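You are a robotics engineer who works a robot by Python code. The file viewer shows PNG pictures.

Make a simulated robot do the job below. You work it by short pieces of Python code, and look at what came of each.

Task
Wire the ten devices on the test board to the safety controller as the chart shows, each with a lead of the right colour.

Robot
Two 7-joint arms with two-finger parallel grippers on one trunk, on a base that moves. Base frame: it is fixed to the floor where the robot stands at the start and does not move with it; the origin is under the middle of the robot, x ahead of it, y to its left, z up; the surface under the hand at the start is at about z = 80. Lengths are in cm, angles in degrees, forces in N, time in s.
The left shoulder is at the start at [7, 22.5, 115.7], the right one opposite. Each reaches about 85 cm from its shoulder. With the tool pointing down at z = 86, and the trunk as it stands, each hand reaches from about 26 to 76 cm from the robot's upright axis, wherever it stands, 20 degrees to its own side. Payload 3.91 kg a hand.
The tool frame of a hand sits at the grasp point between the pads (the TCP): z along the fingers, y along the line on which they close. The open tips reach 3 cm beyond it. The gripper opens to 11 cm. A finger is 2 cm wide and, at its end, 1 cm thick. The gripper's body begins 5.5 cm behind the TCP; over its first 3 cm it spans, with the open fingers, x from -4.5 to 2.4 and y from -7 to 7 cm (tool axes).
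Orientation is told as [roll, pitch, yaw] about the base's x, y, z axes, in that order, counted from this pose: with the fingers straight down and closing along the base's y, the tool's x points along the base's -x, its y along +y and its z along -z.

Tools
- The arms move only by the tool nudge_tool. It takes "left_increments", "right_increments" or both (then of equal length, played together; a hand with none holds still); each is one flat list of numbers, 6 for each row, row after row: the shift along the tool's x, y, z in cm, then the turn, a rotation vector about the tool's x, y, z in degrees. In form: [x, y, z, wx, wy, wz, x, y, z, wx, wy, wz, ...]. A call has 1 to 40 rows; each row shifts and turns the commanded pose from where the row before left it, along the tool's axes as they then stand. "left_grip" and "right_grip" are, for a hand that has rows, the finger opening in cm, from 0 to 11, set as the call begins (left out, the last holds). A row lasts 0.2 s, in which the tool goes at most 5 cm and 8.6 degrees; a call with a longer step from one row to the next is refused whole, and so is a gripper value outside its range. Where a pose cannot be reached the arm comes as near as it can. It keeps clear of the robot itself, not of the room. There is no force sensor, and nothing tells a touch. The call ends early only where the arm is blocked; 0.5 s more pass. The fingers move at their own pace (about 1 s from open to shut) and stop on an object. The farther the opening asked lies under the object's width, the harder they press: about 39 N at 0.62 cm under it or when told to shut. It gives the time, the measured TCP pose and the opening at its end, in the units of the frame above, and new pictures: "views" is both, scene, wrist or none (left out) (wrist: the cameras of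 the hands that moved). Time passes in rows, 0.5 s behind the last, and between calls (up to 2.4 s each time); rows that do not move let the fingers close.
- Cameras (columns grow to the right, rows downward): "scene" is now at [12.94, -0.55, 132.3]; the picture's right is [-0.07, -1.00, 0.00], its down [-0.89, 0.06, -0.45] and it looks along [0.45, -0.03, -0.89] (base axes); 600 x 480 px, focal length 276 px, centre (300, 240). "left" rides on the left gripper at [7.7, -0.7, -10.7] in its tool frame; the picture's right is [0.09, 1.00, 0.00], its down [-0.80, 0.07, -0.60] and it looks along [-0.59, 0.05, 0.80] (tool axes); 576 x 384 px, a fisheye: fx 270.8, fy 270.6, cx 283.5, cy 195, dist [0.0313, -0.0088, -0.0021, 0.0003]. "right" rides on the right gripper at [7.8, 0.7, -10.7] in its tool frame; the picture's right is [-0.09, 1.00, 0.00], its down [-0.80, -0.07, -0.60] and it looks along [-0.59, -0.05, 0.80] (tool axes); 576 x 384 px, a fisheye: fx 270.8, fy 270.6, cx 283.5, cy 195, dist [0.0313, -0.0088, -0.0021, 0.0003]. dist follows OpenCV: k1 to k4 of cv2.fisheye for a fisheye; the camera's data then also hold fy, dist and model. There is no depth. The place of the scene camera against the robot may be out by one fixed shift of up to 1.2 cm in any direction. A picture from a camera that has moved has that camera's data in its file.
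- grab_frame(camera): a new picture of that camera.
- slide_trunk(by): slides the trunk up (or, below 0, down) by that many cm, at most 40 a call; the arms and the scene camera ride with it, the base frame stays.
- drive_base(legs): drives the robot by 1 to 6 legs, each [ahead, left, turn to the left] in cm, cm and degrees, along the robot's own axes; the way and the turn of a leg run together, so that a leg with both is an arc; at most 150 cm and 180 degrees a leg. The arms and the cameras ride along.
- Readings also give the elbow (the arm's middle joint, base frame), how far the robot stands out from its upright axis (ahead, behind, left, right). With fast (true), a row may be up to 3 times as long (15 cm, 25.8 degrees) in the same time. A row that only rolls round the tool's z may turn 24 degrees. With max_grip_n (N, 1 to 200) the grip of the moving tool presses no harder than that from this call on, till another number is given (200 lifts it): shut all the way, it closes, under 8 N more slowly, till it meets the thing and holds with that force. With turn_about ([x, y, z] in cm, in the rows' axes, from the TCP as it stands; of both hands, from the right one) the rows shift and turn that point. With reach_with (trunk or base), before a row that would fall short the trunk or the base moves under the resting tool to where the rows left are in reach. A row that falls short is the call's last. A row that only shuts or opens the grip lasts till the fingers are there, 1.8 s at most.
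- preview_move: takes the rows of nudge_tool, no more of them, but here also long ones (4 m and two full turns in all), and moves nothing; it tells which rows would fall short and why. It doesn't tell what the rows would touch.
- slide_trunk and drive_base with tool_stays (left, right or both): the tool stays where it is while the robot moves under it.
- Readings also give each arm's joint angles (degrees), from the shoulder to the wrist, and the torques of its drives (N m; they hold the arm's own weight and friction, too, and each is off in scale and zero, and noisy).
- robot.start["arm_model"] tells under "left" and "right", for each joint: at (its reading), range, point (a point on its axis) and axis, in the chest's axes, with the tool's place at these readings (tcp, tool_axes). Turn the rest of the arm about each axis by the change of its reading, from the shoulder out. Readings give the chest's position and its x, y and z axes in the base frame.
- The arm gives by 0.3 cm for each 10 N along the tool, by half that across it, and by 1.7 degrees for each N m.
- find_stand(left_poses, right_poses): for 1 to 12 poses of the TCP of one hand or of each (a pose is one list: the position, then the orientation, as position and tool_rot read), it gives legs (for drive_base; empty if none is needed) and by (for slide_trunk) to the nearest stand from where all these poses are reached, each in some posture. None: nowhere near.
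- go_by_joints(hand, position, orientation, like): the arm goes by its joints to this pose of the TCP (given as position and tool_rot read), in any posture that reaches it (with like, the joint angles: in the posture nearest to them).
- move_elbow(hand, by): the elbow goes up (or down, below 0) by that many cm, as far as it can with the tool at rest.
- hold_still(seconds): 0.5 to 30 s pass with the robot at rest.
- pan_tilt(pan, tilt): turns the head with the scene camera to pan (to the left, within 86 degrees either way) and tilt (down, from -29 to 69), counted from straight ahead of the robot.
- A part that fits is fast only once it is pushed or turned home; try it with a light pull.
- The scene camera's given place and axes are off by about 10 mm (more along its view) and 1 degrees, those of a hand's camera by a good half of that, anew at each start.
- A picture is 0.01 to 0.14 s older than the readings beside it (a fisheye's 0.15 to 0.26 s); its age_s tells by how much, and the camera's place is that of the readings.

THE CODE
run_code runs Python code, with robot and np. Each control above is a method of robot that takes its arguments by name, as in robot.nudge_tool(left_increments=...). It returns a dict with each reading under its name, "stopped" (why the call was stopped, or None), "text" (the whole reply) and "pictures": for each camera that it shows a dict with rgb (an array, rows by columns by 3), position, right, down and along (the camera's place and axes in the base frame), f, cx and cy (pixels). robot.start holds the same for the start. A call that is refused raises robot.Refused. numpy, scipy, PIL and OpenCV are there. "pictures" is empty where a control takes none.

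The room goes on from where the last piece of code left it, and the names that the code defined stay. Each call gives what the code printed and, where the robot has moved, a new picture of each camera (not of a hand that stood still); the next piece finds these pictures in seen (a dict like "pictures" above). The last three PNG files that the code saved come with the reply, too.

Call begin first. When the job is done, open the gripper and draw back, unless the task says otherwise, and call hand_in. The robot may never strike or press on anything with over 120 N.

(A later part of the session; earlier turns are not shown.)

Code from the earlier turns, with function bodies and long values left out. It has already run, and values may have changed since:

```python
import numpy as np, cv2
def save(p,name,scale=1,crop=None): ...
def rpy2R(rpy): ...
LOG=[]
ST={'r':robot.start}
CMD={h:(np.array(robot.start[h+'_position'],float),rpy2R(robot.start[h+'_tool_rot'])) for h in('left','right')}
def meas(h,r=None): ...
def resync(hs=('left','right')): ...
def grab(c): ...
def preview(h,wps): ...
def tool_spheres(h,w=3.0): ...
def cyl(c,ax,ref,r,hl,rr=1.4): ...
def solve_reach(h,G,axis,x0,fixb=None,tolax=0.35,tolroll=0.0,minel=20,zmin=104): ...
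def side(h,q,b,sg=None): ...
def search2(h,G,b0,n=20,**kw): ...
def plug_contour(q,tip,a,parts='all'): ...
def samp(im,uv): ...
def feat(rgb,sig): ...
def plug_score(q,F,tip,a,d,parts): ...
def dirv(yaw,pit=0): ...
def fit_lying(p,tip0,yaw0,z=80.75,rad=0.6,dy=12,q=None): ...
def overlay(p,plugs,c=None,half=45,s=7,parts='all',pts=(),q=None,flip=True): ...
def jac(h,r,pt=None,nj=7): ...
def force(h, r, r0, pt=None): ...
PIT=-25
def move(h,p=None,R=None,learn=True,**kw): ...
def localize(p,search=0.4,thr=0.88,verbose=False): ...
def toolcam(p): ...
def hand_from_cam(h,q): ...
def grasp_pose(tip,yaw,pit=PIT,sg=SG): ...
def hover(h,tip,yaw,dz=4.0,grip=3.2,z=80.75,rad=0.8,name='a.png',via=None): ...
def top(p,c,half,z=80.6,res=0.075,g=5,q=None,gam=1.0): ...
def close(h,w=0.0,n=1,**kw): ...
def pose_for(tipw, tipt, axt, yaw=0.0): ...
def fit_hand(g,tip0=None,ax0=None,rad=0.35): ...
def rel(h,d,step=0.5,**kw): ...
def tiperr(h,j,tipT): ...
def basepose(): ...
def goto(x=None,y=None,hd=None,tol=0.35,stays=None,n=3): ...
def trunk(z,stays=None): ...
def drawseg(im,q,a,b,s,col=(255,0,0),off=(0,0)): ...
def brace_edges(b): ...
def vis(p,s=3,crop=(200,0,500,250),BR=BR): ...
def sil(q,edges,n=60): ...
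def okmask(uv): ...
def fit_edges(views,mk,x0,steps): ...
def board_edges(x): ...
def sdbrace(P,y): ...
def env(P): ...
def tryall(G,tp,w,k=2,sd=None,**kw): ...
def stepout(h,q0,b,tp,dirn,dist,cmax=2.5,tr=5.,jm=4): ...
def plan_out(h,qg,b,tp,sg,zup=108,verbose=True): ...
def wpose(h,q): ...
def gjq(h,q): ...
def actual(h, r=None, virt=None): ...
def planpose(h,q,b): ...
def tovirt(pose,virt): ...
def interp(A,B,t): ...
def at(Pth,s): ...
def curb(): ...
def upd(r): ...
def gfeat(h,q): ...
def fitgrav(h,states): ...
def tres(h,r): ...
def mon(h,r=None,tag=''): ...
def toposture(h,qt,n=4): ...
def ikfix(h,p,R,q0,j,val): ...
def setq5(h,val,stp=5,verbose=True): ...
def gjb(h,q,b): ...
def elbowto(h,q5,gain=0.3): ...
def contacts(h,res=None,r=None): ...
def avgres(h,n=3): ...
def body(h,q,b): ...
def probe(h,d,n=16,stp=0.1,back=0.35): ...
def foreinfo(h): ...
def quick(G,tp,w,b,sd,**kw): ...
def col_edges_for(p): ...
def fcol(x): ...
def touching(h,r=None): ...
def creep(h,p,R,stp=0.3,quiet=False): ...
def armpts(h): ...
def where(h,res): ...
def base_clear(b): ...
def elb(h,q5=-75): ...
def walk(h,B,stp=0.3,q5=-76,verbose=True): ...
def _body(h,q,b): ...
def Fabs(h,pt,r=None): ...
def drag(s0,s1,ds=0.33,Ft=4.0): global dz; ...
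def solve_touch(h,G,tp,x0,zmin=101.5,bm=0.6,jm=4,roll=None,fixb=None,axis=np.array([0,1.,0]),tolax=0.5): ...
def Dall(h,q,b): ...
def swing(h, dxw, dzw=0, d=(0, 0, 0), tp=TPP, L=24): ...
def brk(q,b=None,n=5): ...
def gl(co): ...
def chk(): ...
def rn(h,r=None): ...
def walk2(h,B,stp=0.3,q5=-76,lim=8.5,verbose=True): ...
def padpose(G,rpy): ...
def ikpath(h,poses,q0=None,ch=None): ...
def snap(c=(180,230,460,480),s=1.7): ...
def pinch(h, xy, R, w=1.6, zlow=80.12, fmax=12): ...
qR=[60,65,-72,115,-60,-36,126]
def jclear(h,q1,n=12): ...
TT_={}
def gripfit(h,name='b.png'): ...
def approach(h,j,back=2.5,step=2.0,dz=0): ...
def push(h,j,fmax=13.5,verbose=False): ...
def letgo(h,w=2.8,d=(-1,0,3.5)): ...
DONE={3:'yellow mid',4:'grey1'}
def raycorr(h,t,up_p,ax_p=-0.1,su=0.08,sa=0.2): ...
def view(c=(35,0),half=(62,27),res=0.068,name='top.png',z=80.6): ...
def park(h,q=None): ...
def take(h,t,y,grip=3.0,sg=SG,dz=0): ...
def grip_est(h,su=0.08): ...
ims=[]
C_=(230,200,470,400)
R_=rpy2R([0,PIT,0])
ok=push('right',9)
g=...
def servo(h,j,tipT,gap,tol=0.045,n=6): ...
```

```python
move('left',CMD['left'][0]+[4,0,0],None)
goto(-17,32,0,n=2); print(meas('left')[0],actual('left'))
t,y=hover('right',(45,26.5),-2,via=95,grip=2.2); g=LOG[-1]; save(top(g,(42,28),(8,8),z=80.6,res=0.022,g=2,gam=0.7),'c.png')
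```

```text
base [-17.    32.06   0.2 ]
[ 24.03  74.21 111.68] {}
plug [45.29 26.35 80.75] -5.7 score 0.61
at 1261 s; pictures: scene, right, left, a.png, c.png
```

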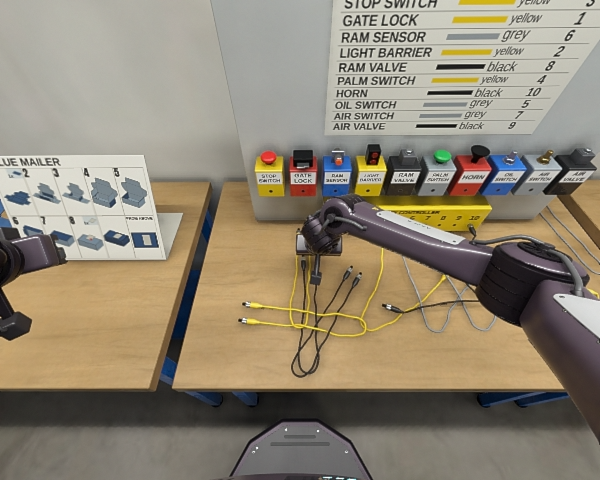

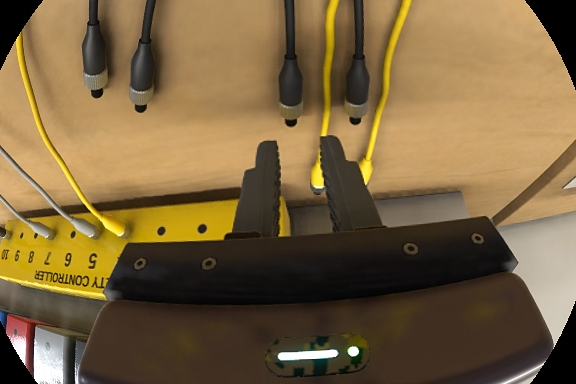

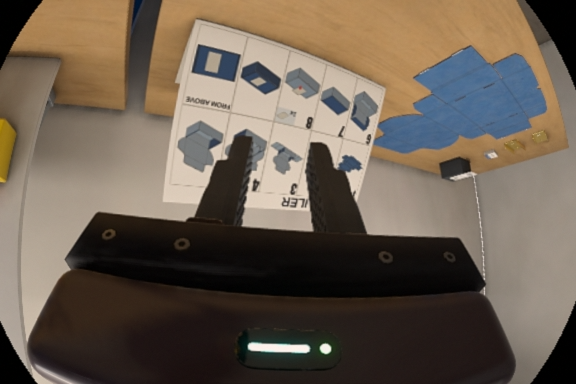

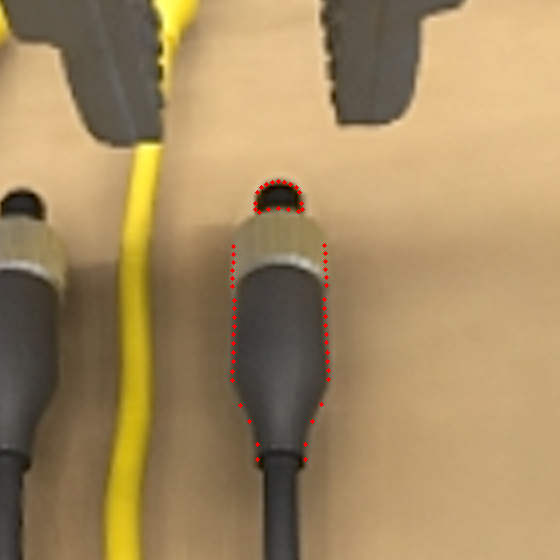

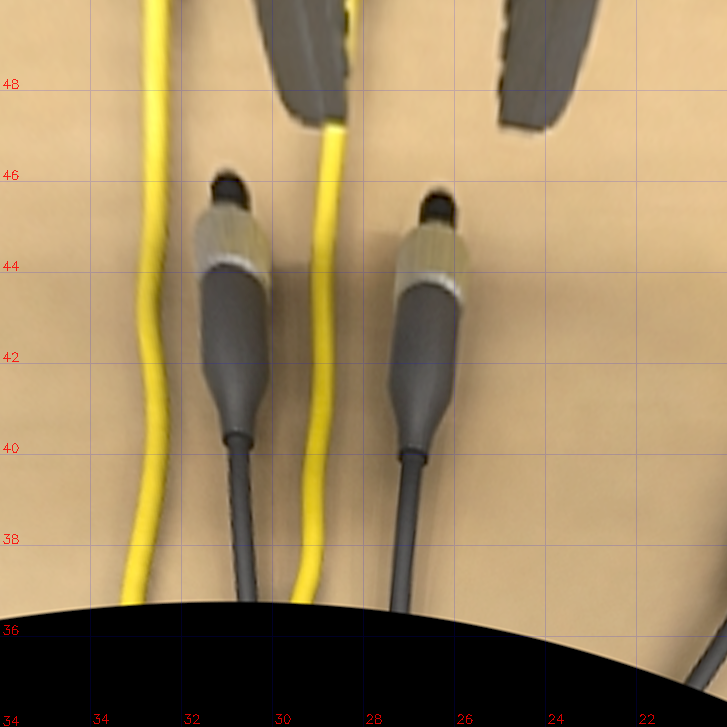

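```python
if take('right',t,y,grip=2.0):
    rel('right',[0,0,3],step=1.5,pad=1); grip_est('right'); ims=[]; C_=(210,200,450,400)
    for p_,rp in [((38,24,96),[0,-45,-5]),((33,20,106),[0,-60,-5]),((30,14,115),[0,-70,-5]),((28,8,123),[0,-70,0])]:
        move('right',p_,rp,step=1.2,rstep=4,pad=1); snap(C_,2)
    save(np.hstack(ims),'s.png'); mon('right')
```

```text
at [-0.06 -0.02  0.03] width 1.35 F [-0.1 -1.8  3.2]
in hand: up -0.15 side 0.11 ang 0.3 -0.5 score 1.10 width 1.35
  tip: up 0.02 axial -0.28
STOPPED None ['right hand out of reach, approached as far as the arm can: row 3 (row 3: joint 4, 7 at its end (1 is at the shoulder); short by 0.7 cm and 1.0 degrees)']
Traceback (most recent call last):
  File "code191", line 4, in <module>
    move('right',p_,rp,step=1.2,rstep=4,pad=1); snap(C_,2)
    ~~~~^^^^^^^^^^^^^^^^^^^^^^^^^^^^^^^^^^^^^^
  File "code49", line 4, in move
    prev=ST['r'][h+'_position']; r=_move(h,p,R,**kw)
                                   ~~~~~^^^^^^^^^^^^
  File "code9", line 14, in move
    print('STOPPED',r['stopped'],odd); resync([h]); raise RuntimeError('move stopped')
                                                    ^^^^^^^^^^^^^^^^^^^^^^^^^^^^^^^^^^
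RuntimeError: move stopped
at 1274 s; pictures: scene, right, b.png
```

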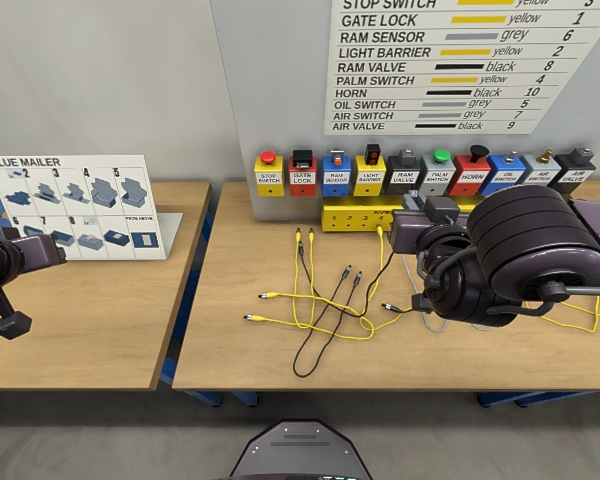

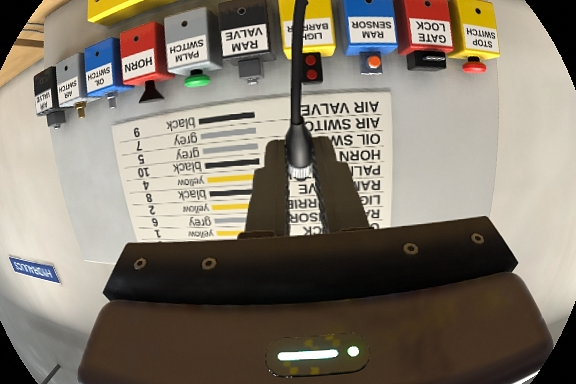

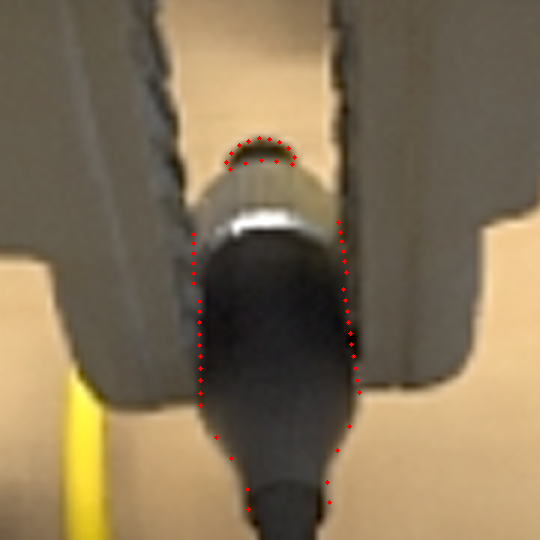

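```python
mon('right'); print(meas('right')[0]); save(np.hstack(ims),'s.png'); gs=view((32,25),(28,24),res=0.05)
```

```text
[ 92  60 -97 144 -79 -73 172] res [-0.2 -0.1  0.  -0.4  0.1 -0.2 -0. ] []
[ 29.52  12.37 117.06]
at 1274 s; pictures: s.png, top.png
```

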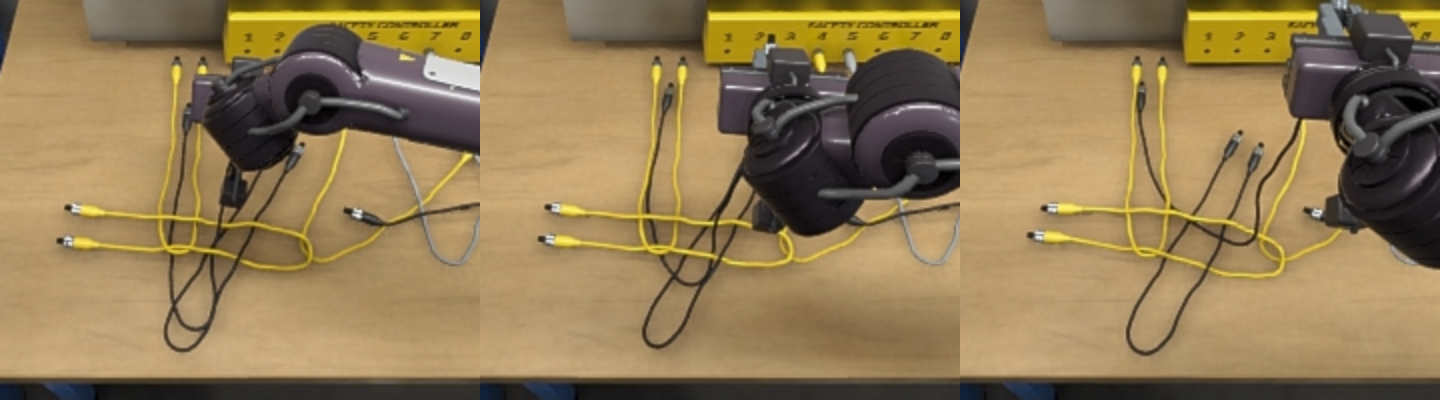

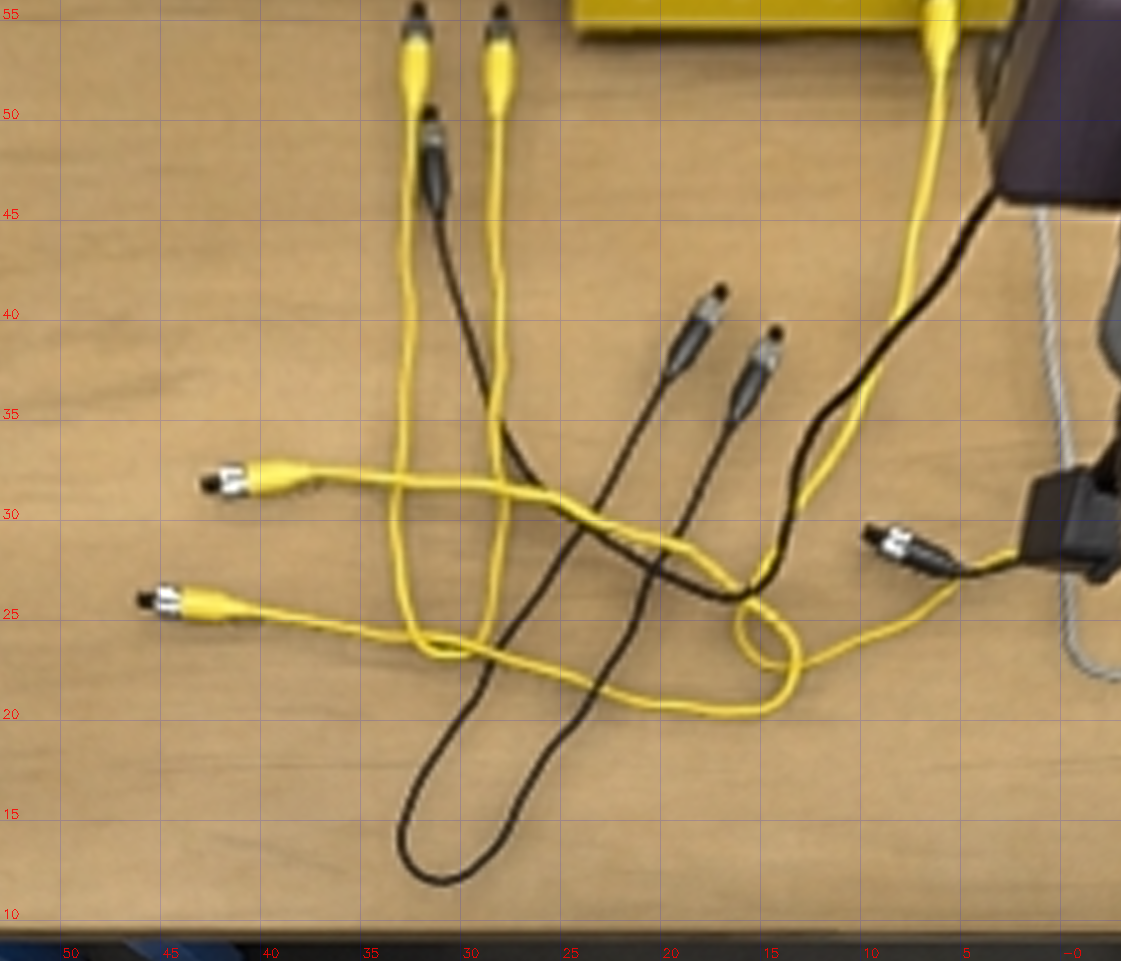

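```python
move('right',CMD['right'][0]+[4,0,0],[0,-60,0],step=1.5); ims=[]
r=upd(robot.pan_tilt(pan=15,tilt=52))
for b_ in [(-25,26),(-29,18),(-31,10),(-31,2)]:
    goto(*b_,None,n=1); gs=grab('scene'); ims.append(top(gs,(32,20),(24,22),res=0.1))
save(np.hstack(ims),'s.png'); print(meas('right')[0])
```

```text
base [-24.64  26.17   0.1 ]
base [-29.15  17.71  -0.  ]
base [-31.    10.31   0.1 ]
base [-31.16   1.86   0.1 ]
[ 19.39 -18.29 117.27]
at 1284 s; pictures: scene, right, left, s.png
```

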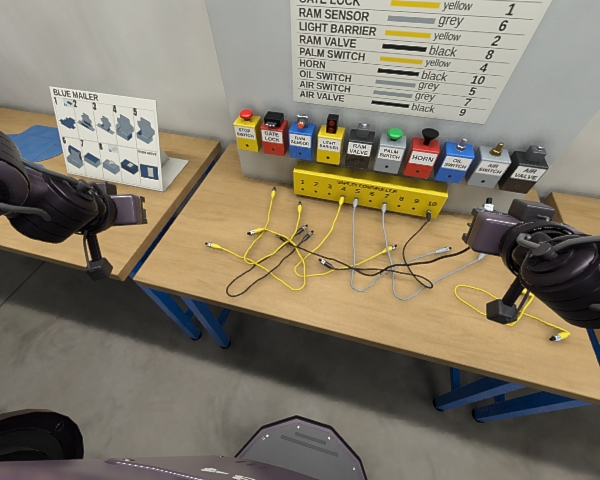

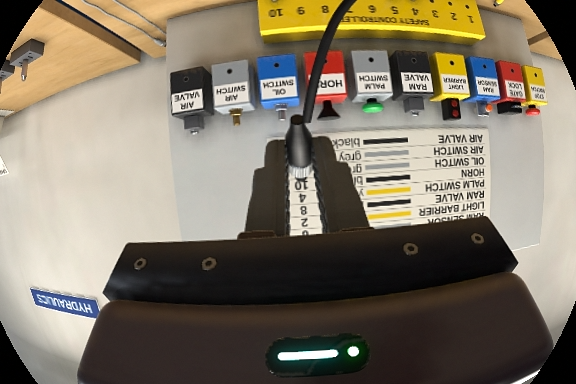

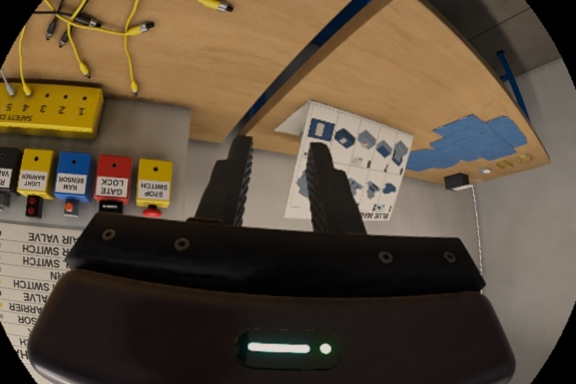

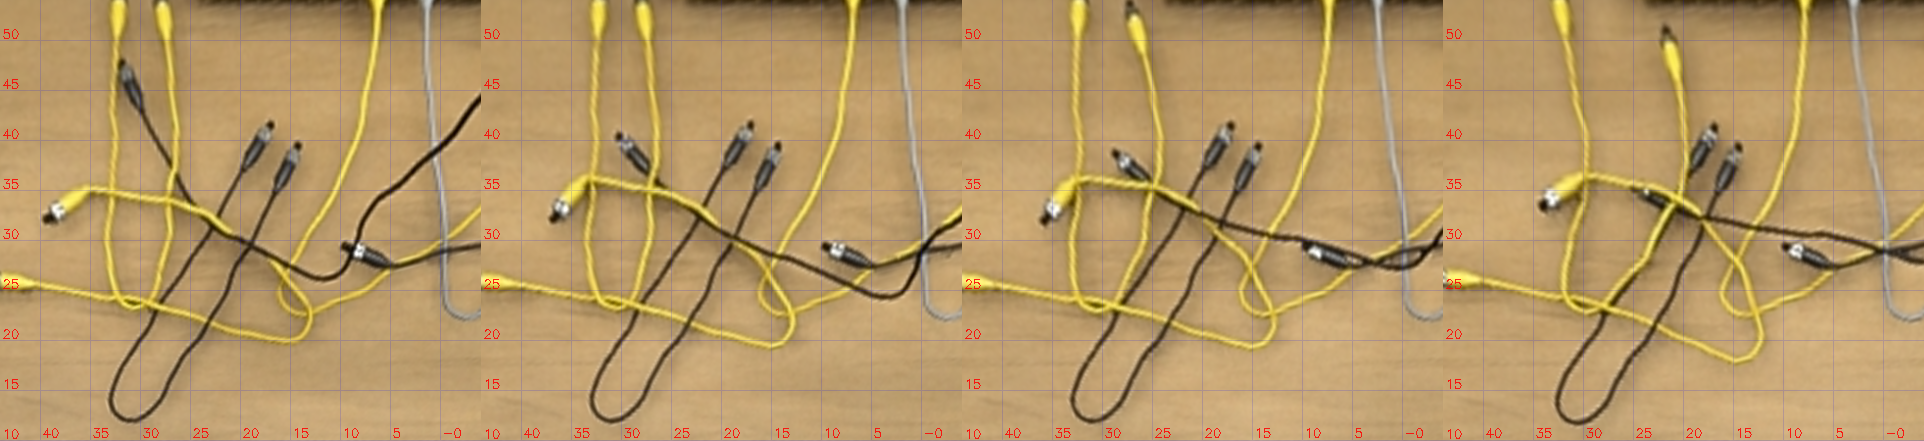

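```python
ims=[]
def tsnap(c=(32,20),half=(24,22),res=0.1):
    gs=grab('scene'); ims.append(top(gs,c,half,res=res))
goto(-23,20,None,n=1); trunk(142); tsnap()
resync(); p_=CMD['right'][0]; print(p_)
move('right',p_+[4,5,10],[0,-70,10],step=1.2,pad=1); tsnap()
move('right',p_+[5,7,18],[0,-75,10],step=1.2,pad=1); tsnap(); mon('right')
save(np.hstack(ims),'s.png'); print(meas('right')[0])
```

```text
base [-22.79  19.47   0.2 ]
[ 27.4   -0.01 126.42]
 [124  55 -99 129 -56 -40 146] res [ 0.9  0.9 -0.   0.1  0.1 -0.2 -0. ] []
[ 32.24   7.03 144.41]
at 1295 s; pictures: scene, right, left, s.png
```

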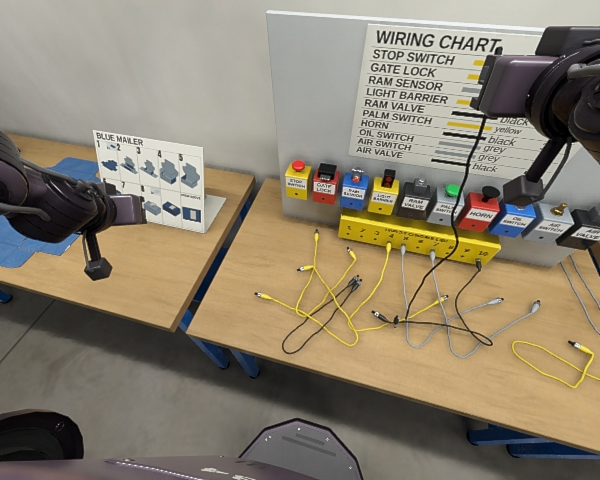

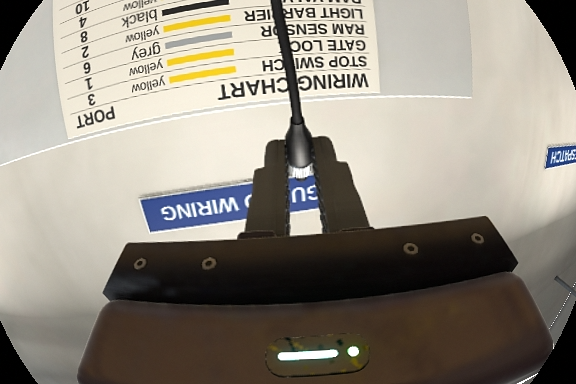

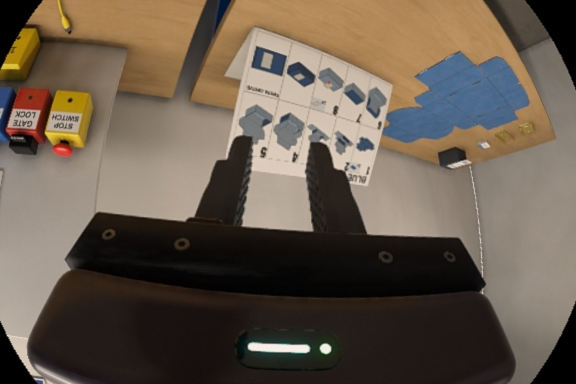

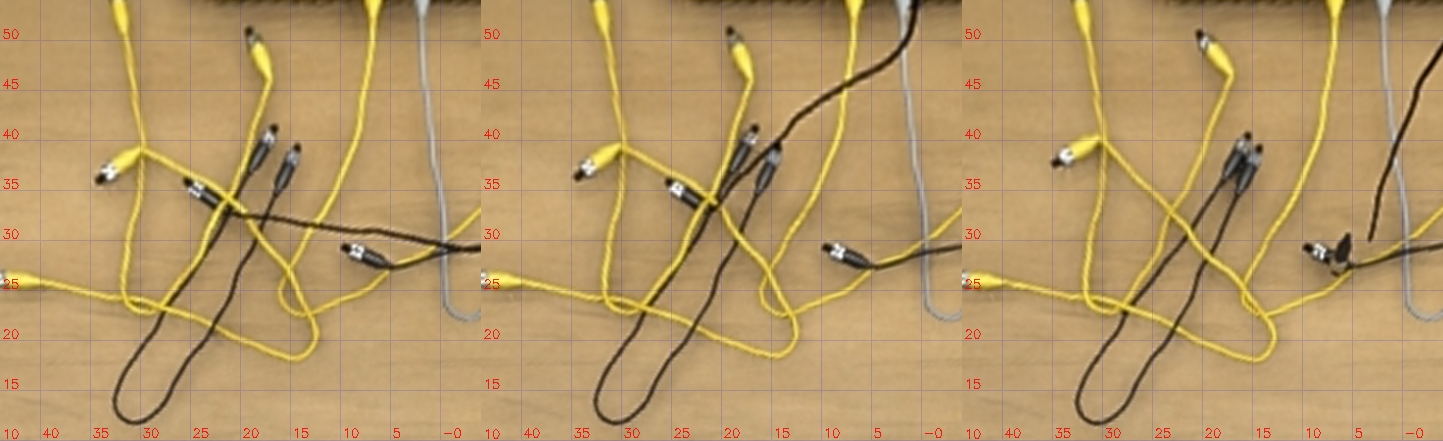

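```python
ims=[]; move('right',CMD['right'][0]+[0,0,6],None,step=1.5,pad=2)
r=upd(robot.pan_tilt(pan=0,tilt=52))
goto(-34,13,None,n=1); upd(robot.hold_still(seconds=4)); resync(); p_=CMD['right'][0]; print(p_); C_=(200,130,500,420); snap(C_,1.5)
move('right',p_+[0,0,-10],None,step=1.0,pad=1); snap(C_,1.5)
goto(-34,3,None,n=1); trunk(135); snap(C_,1.5)
goto(-33,-4,None,n=1); trunk(128); snap(C_,1.5); save(np.hstack(ims),'s.png'); print(meas('right')[0])
```

```text
base [-34.73  13.34  -0.1 ]
[ 21.05   0.57 150.45]
base [-33.72   2.3    0.1 ]
base [-32.82  -3.85  -0.1 ]
[ 22.15 -16.42 126.44]
at 1316 s; pictures: scene, right, left, s.png
```

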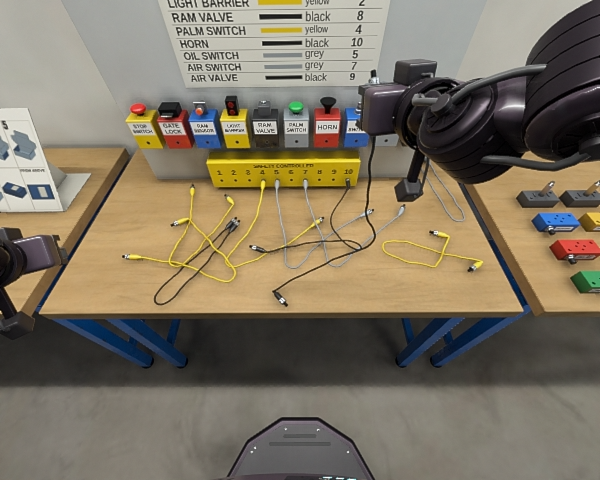

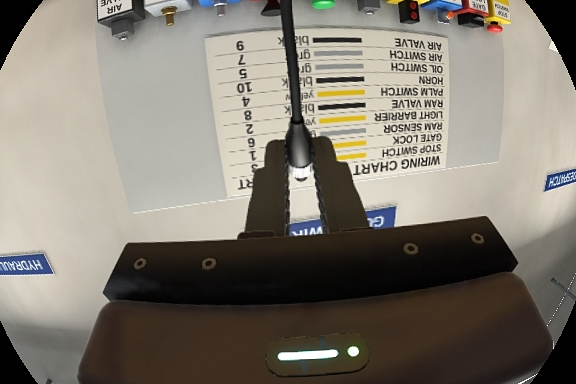

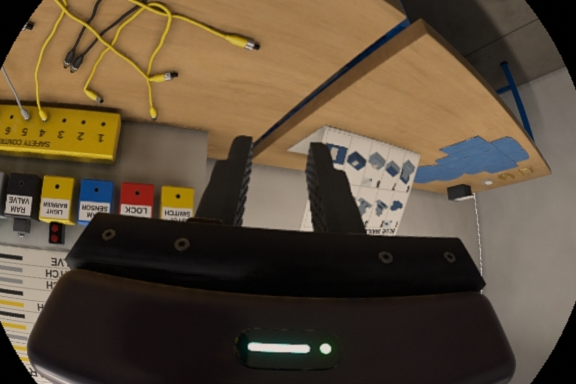

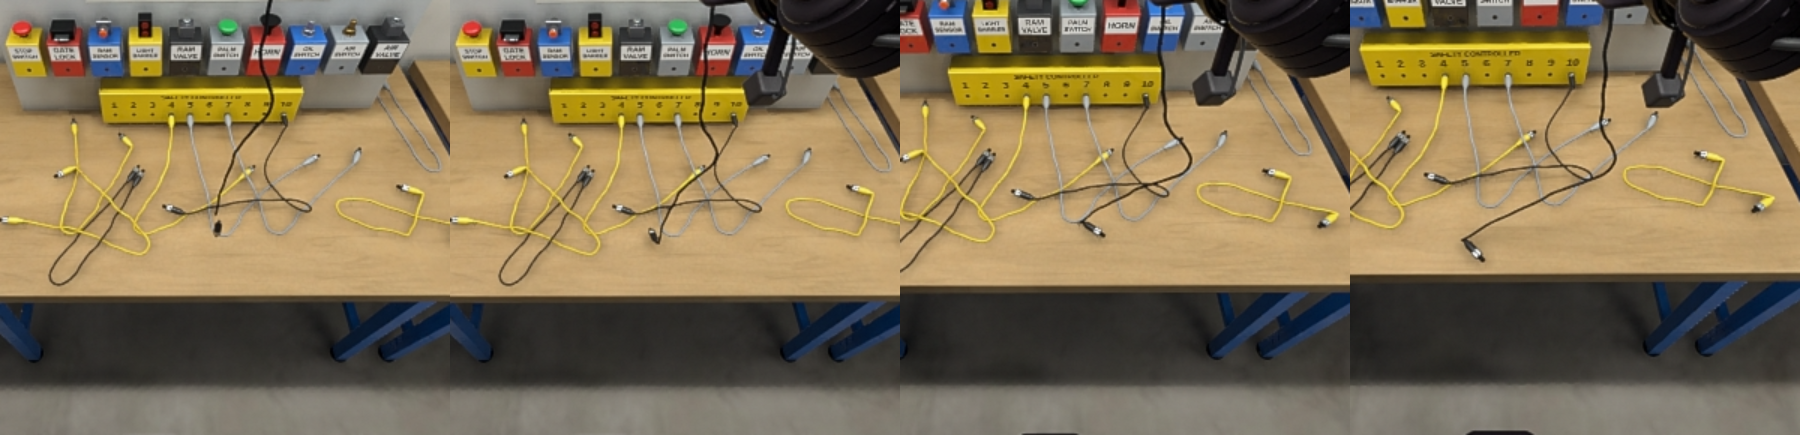

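```python
ims=[]; C_=(170,170,470,400)
goto(-20,-4,0,stays='right',n=1) if False else None
goto(-24,-8,None,n=1); goto(-17,-14,None,n=1); snap(C_,1.5); resync(); print(CMD['right'][0])
move('right',(40,-32,127),[0,-65,0],step=1.2,pad=1); snap(C_,1.5)
move('right',(40,-32,112),[0,-45,0],step=1.2,pad=1); snap(C_,1.5)
move('right',(40,-28,100),[0,-30,0],step=1.2,pad=1); snap(C_,1.5); save(np.hstack(ims),'s.png'); mon('right')
```

```text
base [-23.89  -7.86   0.1 ]
base [-17.07 -14.25  -0.1 ]
[ 38.05 -27.2  126.26]
 [  97   36 -108  101  -61  -24  152] res [ 0.2  0.4 -0.1  0.2  0.1 -0.  -0.1] []
at 1328 s; pictures: scene, right, left, s.png
```

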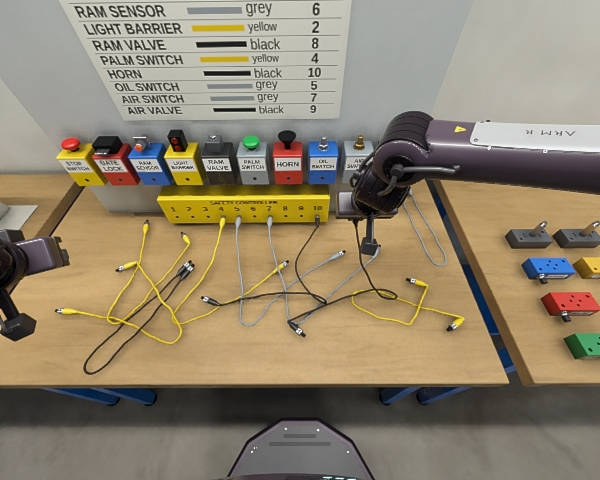

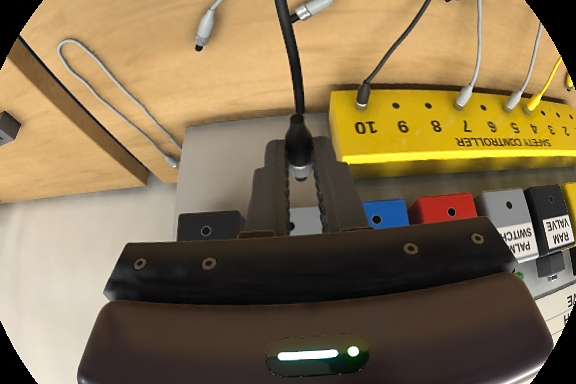

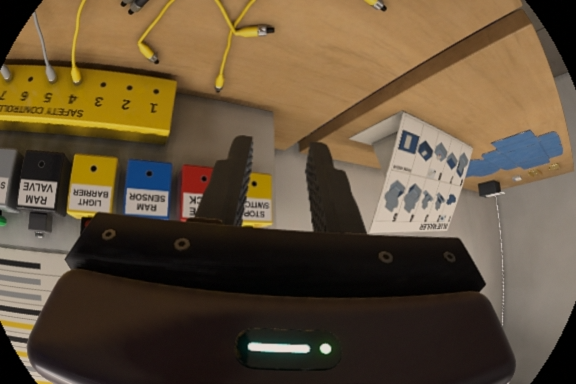

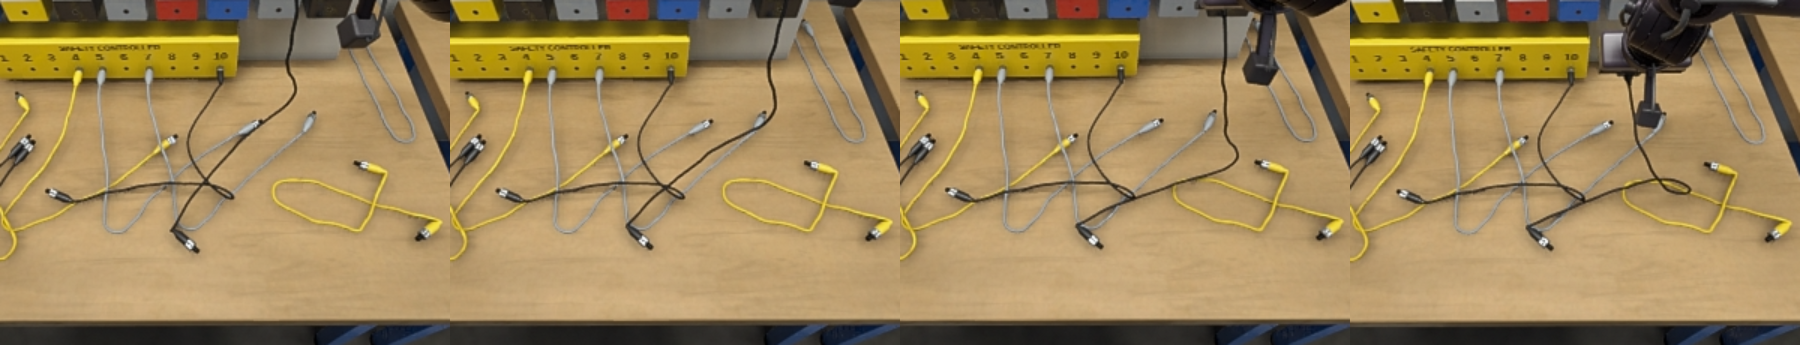

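```python
goto(-17,-2,0,stays='right',n=1); trunk(132.6,stays='right')
move('right',(41,-17,91),[0,PIT,0],step=1.5); approach('right',8,step=1.5); mon('right')
grip_est('right')
ok=push('right',8)
if ok: letgo('right'); DONE[8]='K1'; park('right'); gs=view()
```

```text
base [-16.99  -2.23  -0.  ]
 [  78   20 -114   62  -42  -16  133] res [ 0.4  0.4  0.2  0.2  0.1 -0.1  0. ] []
in hand: up -0.15 side 0.11 ang 0.2 -0.2 score 0.94 width 1.35
  tip: up 0.02 axial -0.28
   [-2.66 -0.13  0.18] n2 [-1.05  0.06 -0.09] n2 [-1.03  0.02 -0.1 ] n2 [-0.97 -0.06  0.  ] n3 [-1.44 -0.01  0.01] n2
   [-1.44 -0.01  0.01] n2 [-0.22 -0.06  0.01] n2 [-0.26  0.06  0.04] n2 [-0.23  0.07 -0.06] n2 [-0.18 -0.06  0.04] n2 [-0.19 -0.   -0.02] n2
-0.04:-0.11/-1 0.11:-0.09/1 0.26:0.07/4 0.41:0.18/4 0.56:0.25/4 0.71:0.36/6 0.86:0.43/8 1.01:0.48/9 1.16:0.55/12 1.31:0.82/10 1.46:0.87/10 1.61:0.97/15 | lateral [ 0.01 -0.06] [-1.4  4.6]
pull 1.07:0.97/3.2 0.87:0.98/-0.9 0.72:0.96/-6.1 HELD
reseat [ 0.96  0.01 -0.04] [-7.1  0.3 -0.8]
at 1359 s; pictures: scene, right, left, b.png, top.png
```

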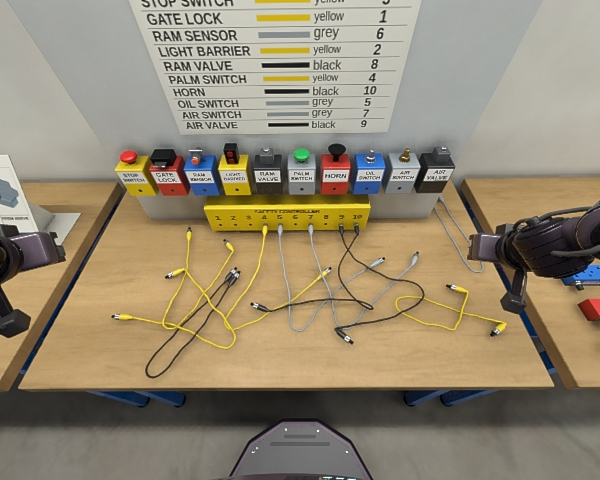

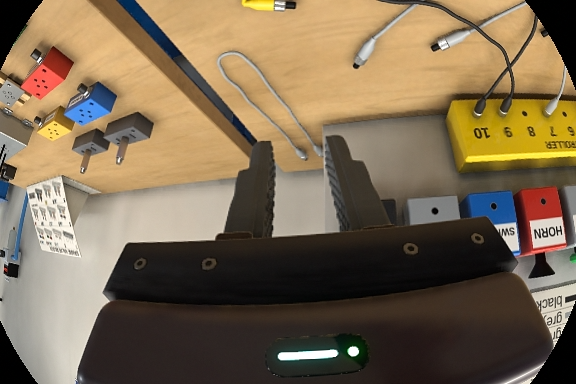

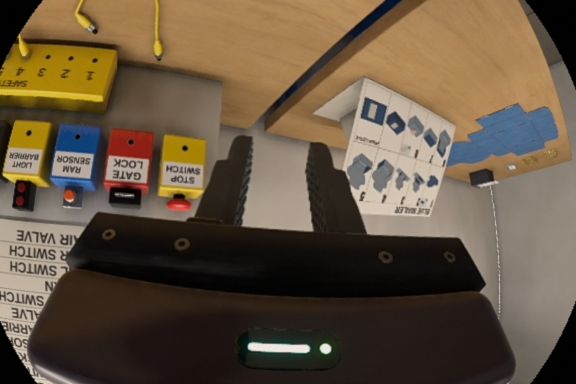

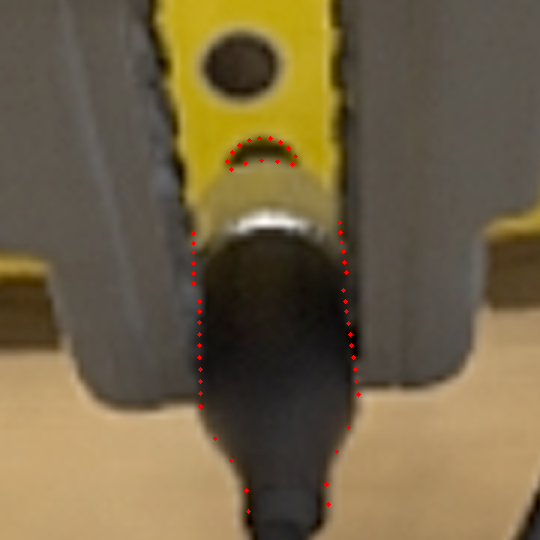

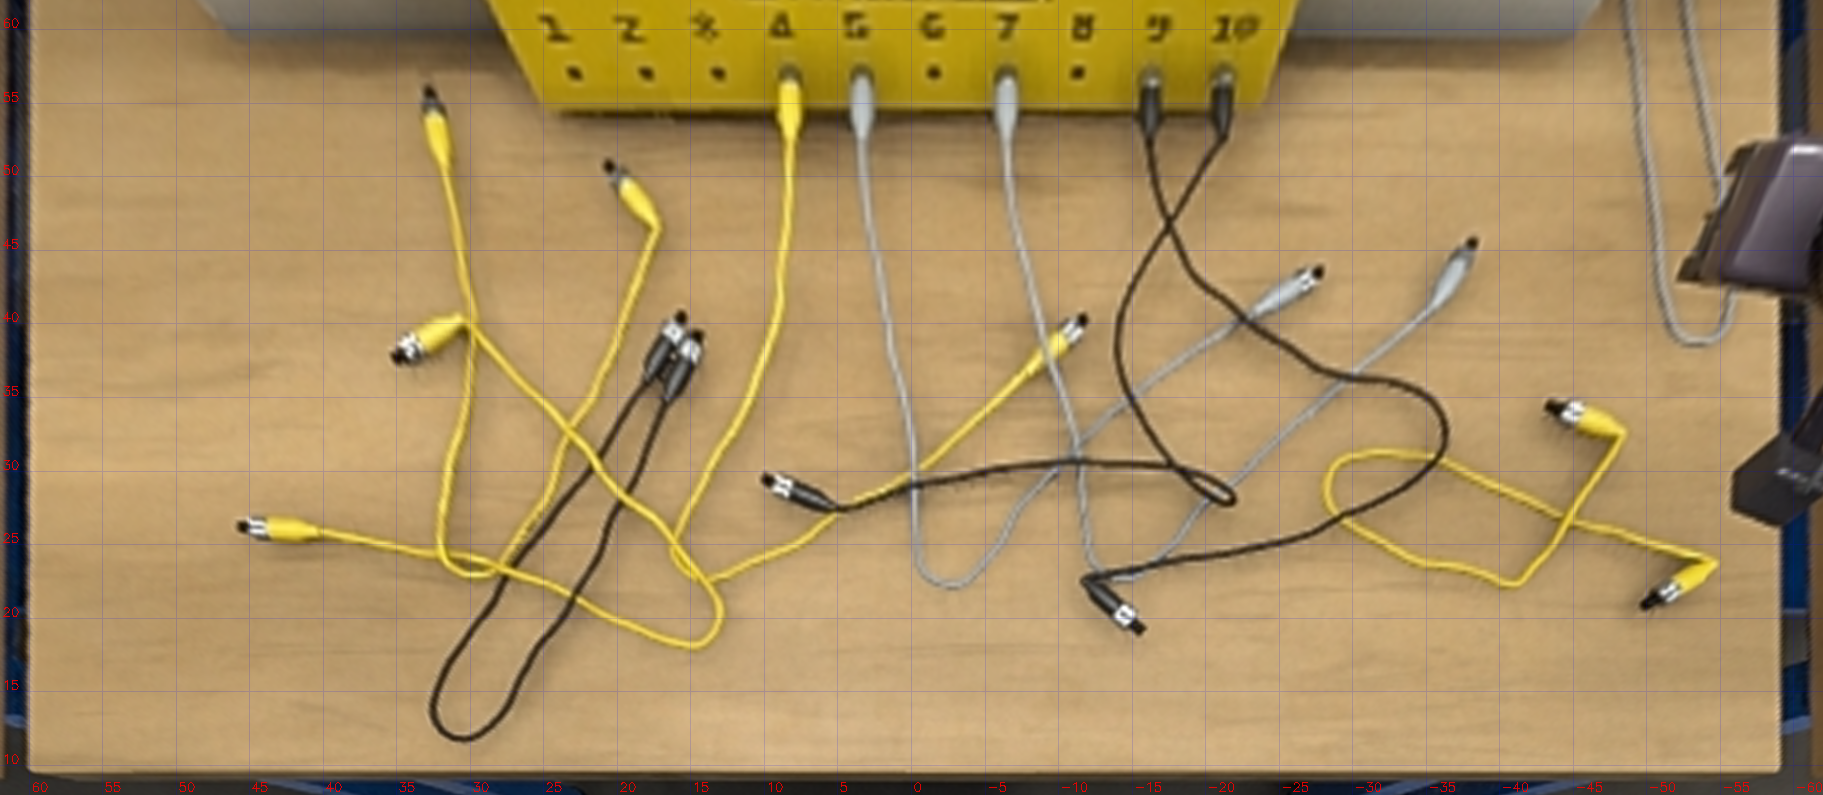

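```python
def push(h,j,fmax=13.5,verbose=False):
    tipT=TT_[h]; servo(h,j,tipT,1.3,tol=0.07); e,g,q=servo(h,j,tipT,0.35)
    if g['n']<1 or np.abs(e[1:]).max()>0.12: print('not aligned'); return False
    r0=ST['r']; x=e[0]; log=[]; ok=False; hist=[]
    for i in range(22):
        r=rel(h,[0.15,0,0]); x+=0.15; F=force(h,r,r0,tipT); e,g,q=tiperr(h,j,tipT); log.append('%.2f:%.2f/%.0f'%(x,e[0],-F[0])); hist.append(e[0])
        if F[0]<-fmax and e[0]>0.85 and e[0]-hist[-2]<0.06: ok=True; break
        if F[0]<-fmax-7 or x>2.6: ok=e[0]>0.9; break
    print(' '.join(log),'| lateral',e[1:].round(2),F[1:].round(1),'n',g['n'])
    if not ok: print('NOT HOME'); rel(h,[min(e[0]-x+0.1,0),0,0]); return False
    home=e[0]; log=[]; held=False
    for d in [home-x+0.1,-0.2,-0.15,-0.15,-0.15,-0.12,-0.12]:
        r=rel(h,[d,0,0]); x+=d; F=force(h,r,r0,tipT); e,g,q=tiperr(h,j,tipT); log.append('%.2f:%.2f/%.1f'%(x,e[0],-F[0]))
        if F[0]>3: held=home-e[0]<0.25; break
    print('pull',' '.join(log),'HELD' if held else 'NOT HELD')
    r=rel(h,[home+0.5-x,0,0]); e,g,q=tiperr(h,j,tipT); print('reseat',e.round(2),force(h,r,r0,tipT).round(1)); rel(h,[-0.45,0,0])
    return held
chk(); gjq('right',np.array(qR,float)); goto(-20,50,0,n=2); print(meas('left')[0],actual('left'))
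p_,R_=grasp_pose(np.array([37.4,35.2,80.75]),120)
r=preview('right',[(p_+[0,0,12],rpy2R([0,PIT,60])),(p_+[0,0,12],R_),(p_,R_)])
move('right',p_+[0,0,12],[0,PIT,60])
t,y=hover('right',(37.4,35.2),120,via=95); mon('right'); save(top(LOG[-1],(38,32),(8,8),z=80.6,res=0.022,g=2,gam=0.8),'c.png')
```

```text
base [-20.18  50.13  -0.1 ]
[ 21.35  92.03 111.5 ] {}
every row is in reach
plug [37.24 35.35 80.75] 121.0 score 0.67
 [  76    8 -123   24  -62   49   -5] res [ 0.3  0.5  0.   0.3 -0.1 -0.1 -0. ] []
at 1373 s; pictures: scene, right, left, a.png, c.png
```

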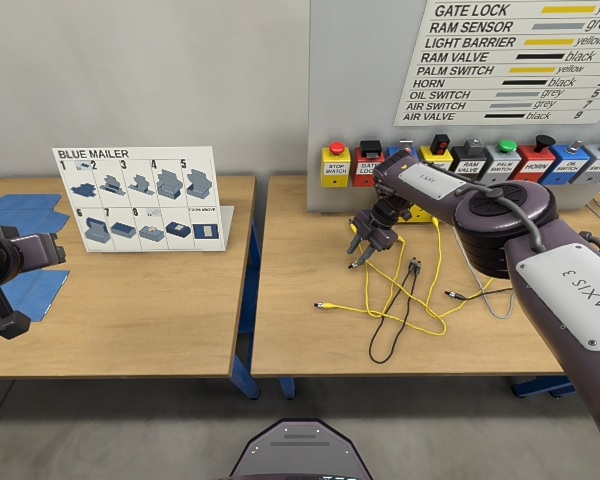

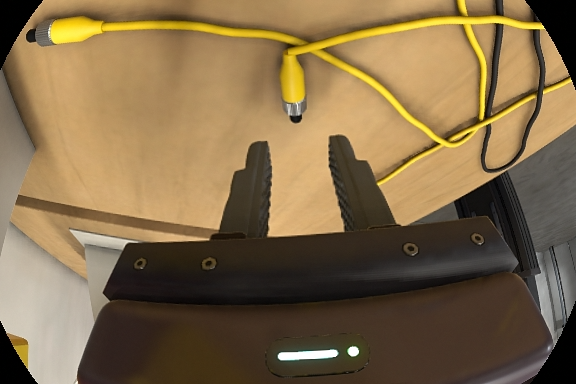

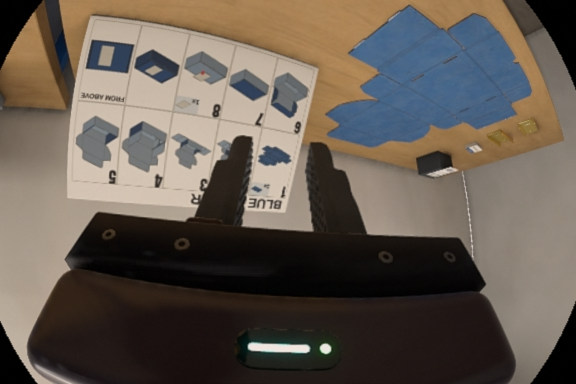

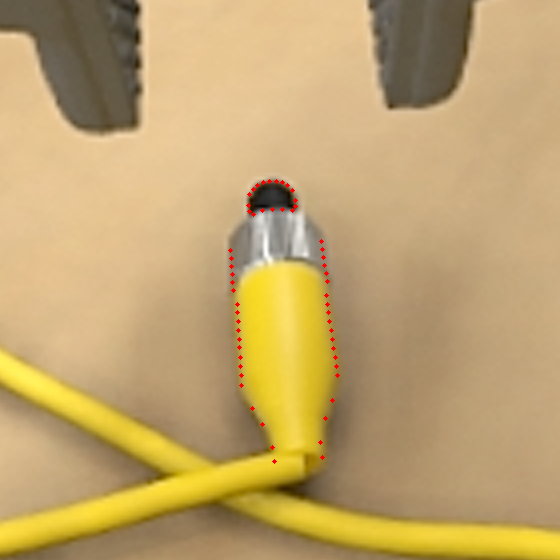

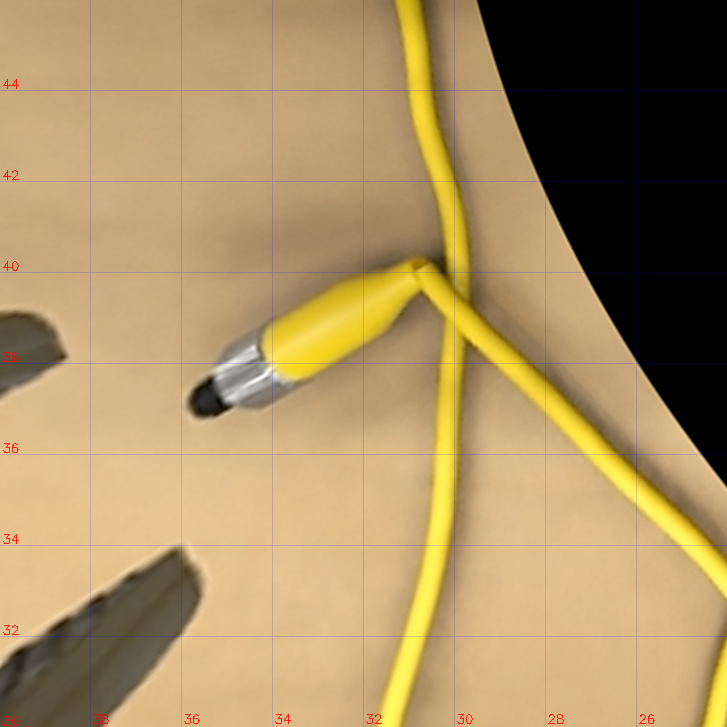

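```python
trunk(127,stays='right'); t,y=hover('right',t,y)
if take('right',t,y):
    rel('right',[0,0,4],step=1.5,pad=1); grip_est('right'); ims=[]
    r=upd(robot.pan_tilt(pan=-20,tilt=52))
    move('right',(35,26,98),[0,-35,70],step=1.5,rstep=5); move('right',(30,18,108),[0,-45,40],step=1.5,rstep=5,pad=1); tsnap((30,27)); mon('right')
    goto(-24,42,None,stays='right',n=1)
    trunk(135); tsnap((30,27)); trunk(142); tsnap((30,27)); mon('right'); save(np.hstack(ims),'s.png'); print(meas('right')[0])
```

```text
plug [37.33 35.18 80.75] 120.6 score 0.68
at [-0.19  0.03 -0.11] width 1.36 F [-0.1  0.5 -0.7]
in hand: up 0.09 side 0.12 ang 0.2 -0.1 score 1.32 width 1.36
  tip: up 0.19 axial -0.18
 [ 69  92 -70 116 -46  11  79] res [ 0.6 -0.2  0.1 -0.4 -0.  -0.1 -0. ] []
base [-24.11  41.74  -0.3 ]
 [ 71  76 -68 115 -50   0  86] res [ 0.6 -0.5  0.5 -0.1 -0.   0.1  0. ] []
[ 29.93  18.25 123.16]
at 1394 s; pictures: scene, right, left, a.png, b.png, s.png
```

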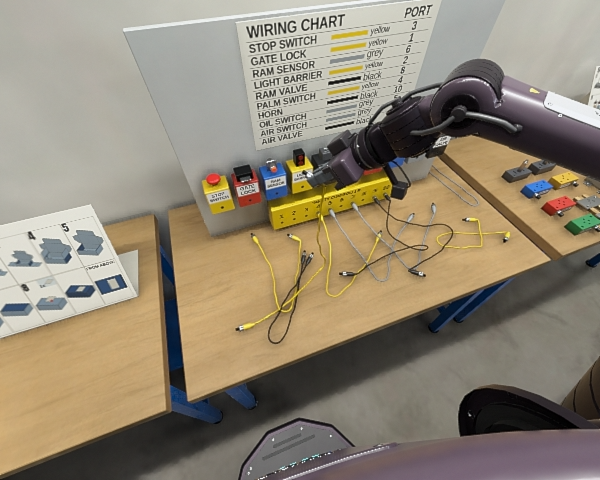

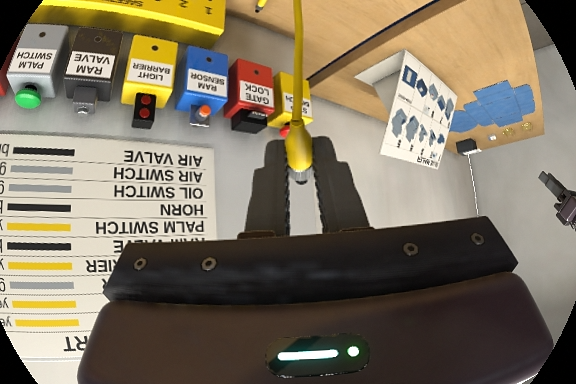

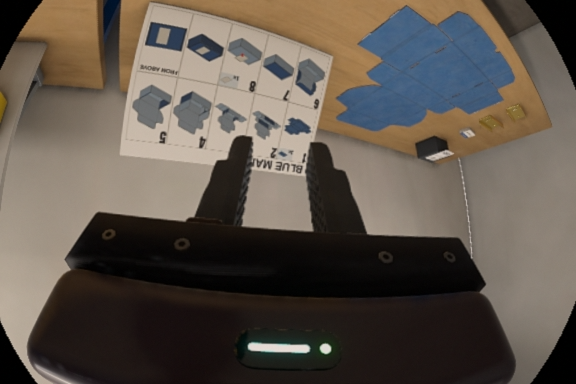

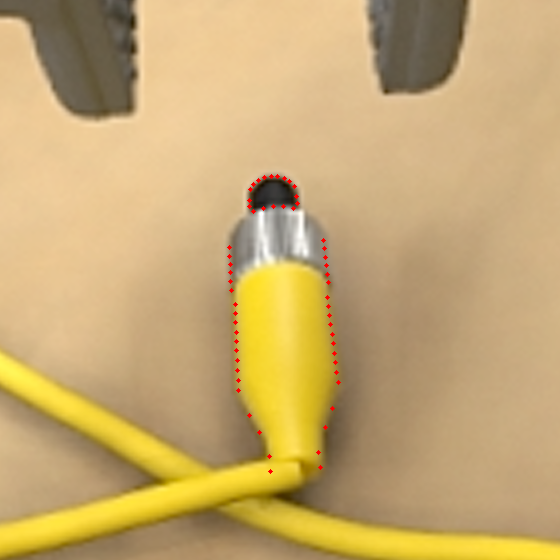

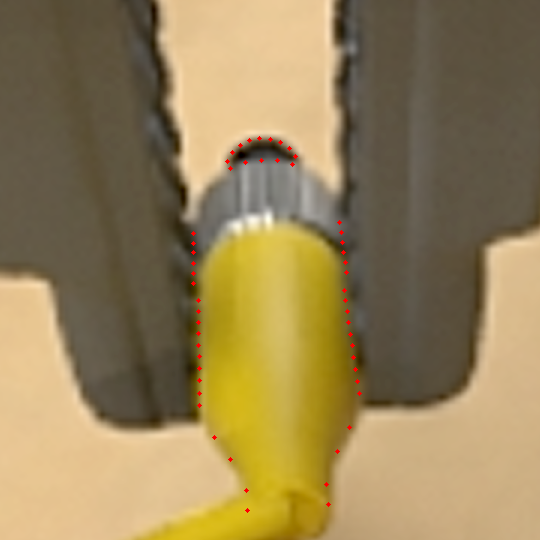

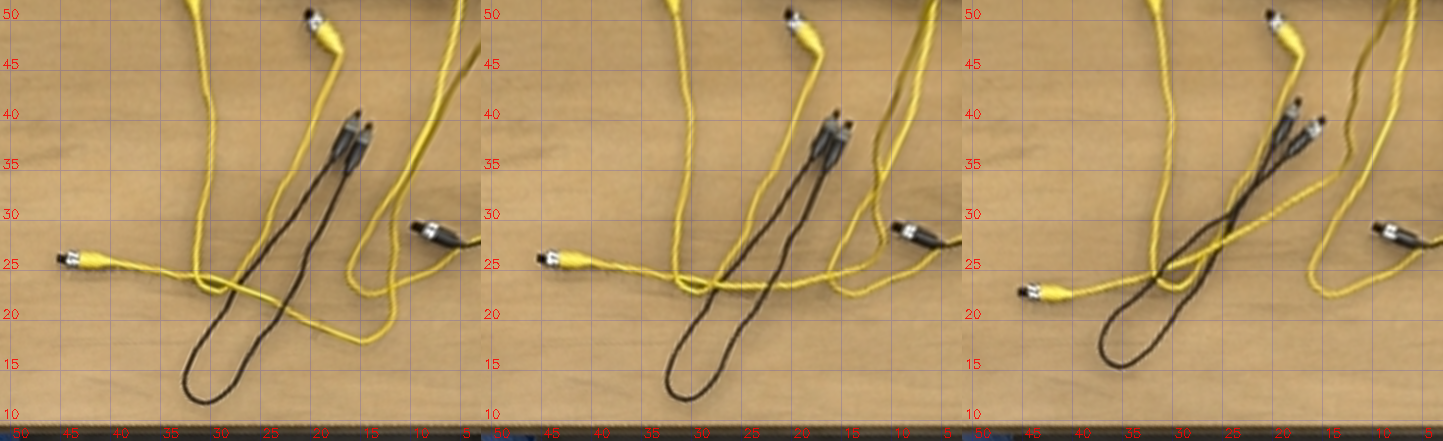

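```python
ims=[]; resync()
for p_,rp in [((29,19,131),[0,-55,30]),((28,20,138),[0,-65,25]),((28,21,145),[0,-70,20]),((28,22,151),[0,-75,15])]:
    move('right',p_,rp,step=0.8,rstep=3,pad=2); tsnap((30,27))
mon('right'); save(np.hstack(ims),'s.png')
```

```text
[ 94  70 -50 131 -68 -24 130] res [ 0.1  0.3  0.1 -0.2  0.2  0.  -0.1] []
at 1407 s; pictures: scene, right, s.png
```

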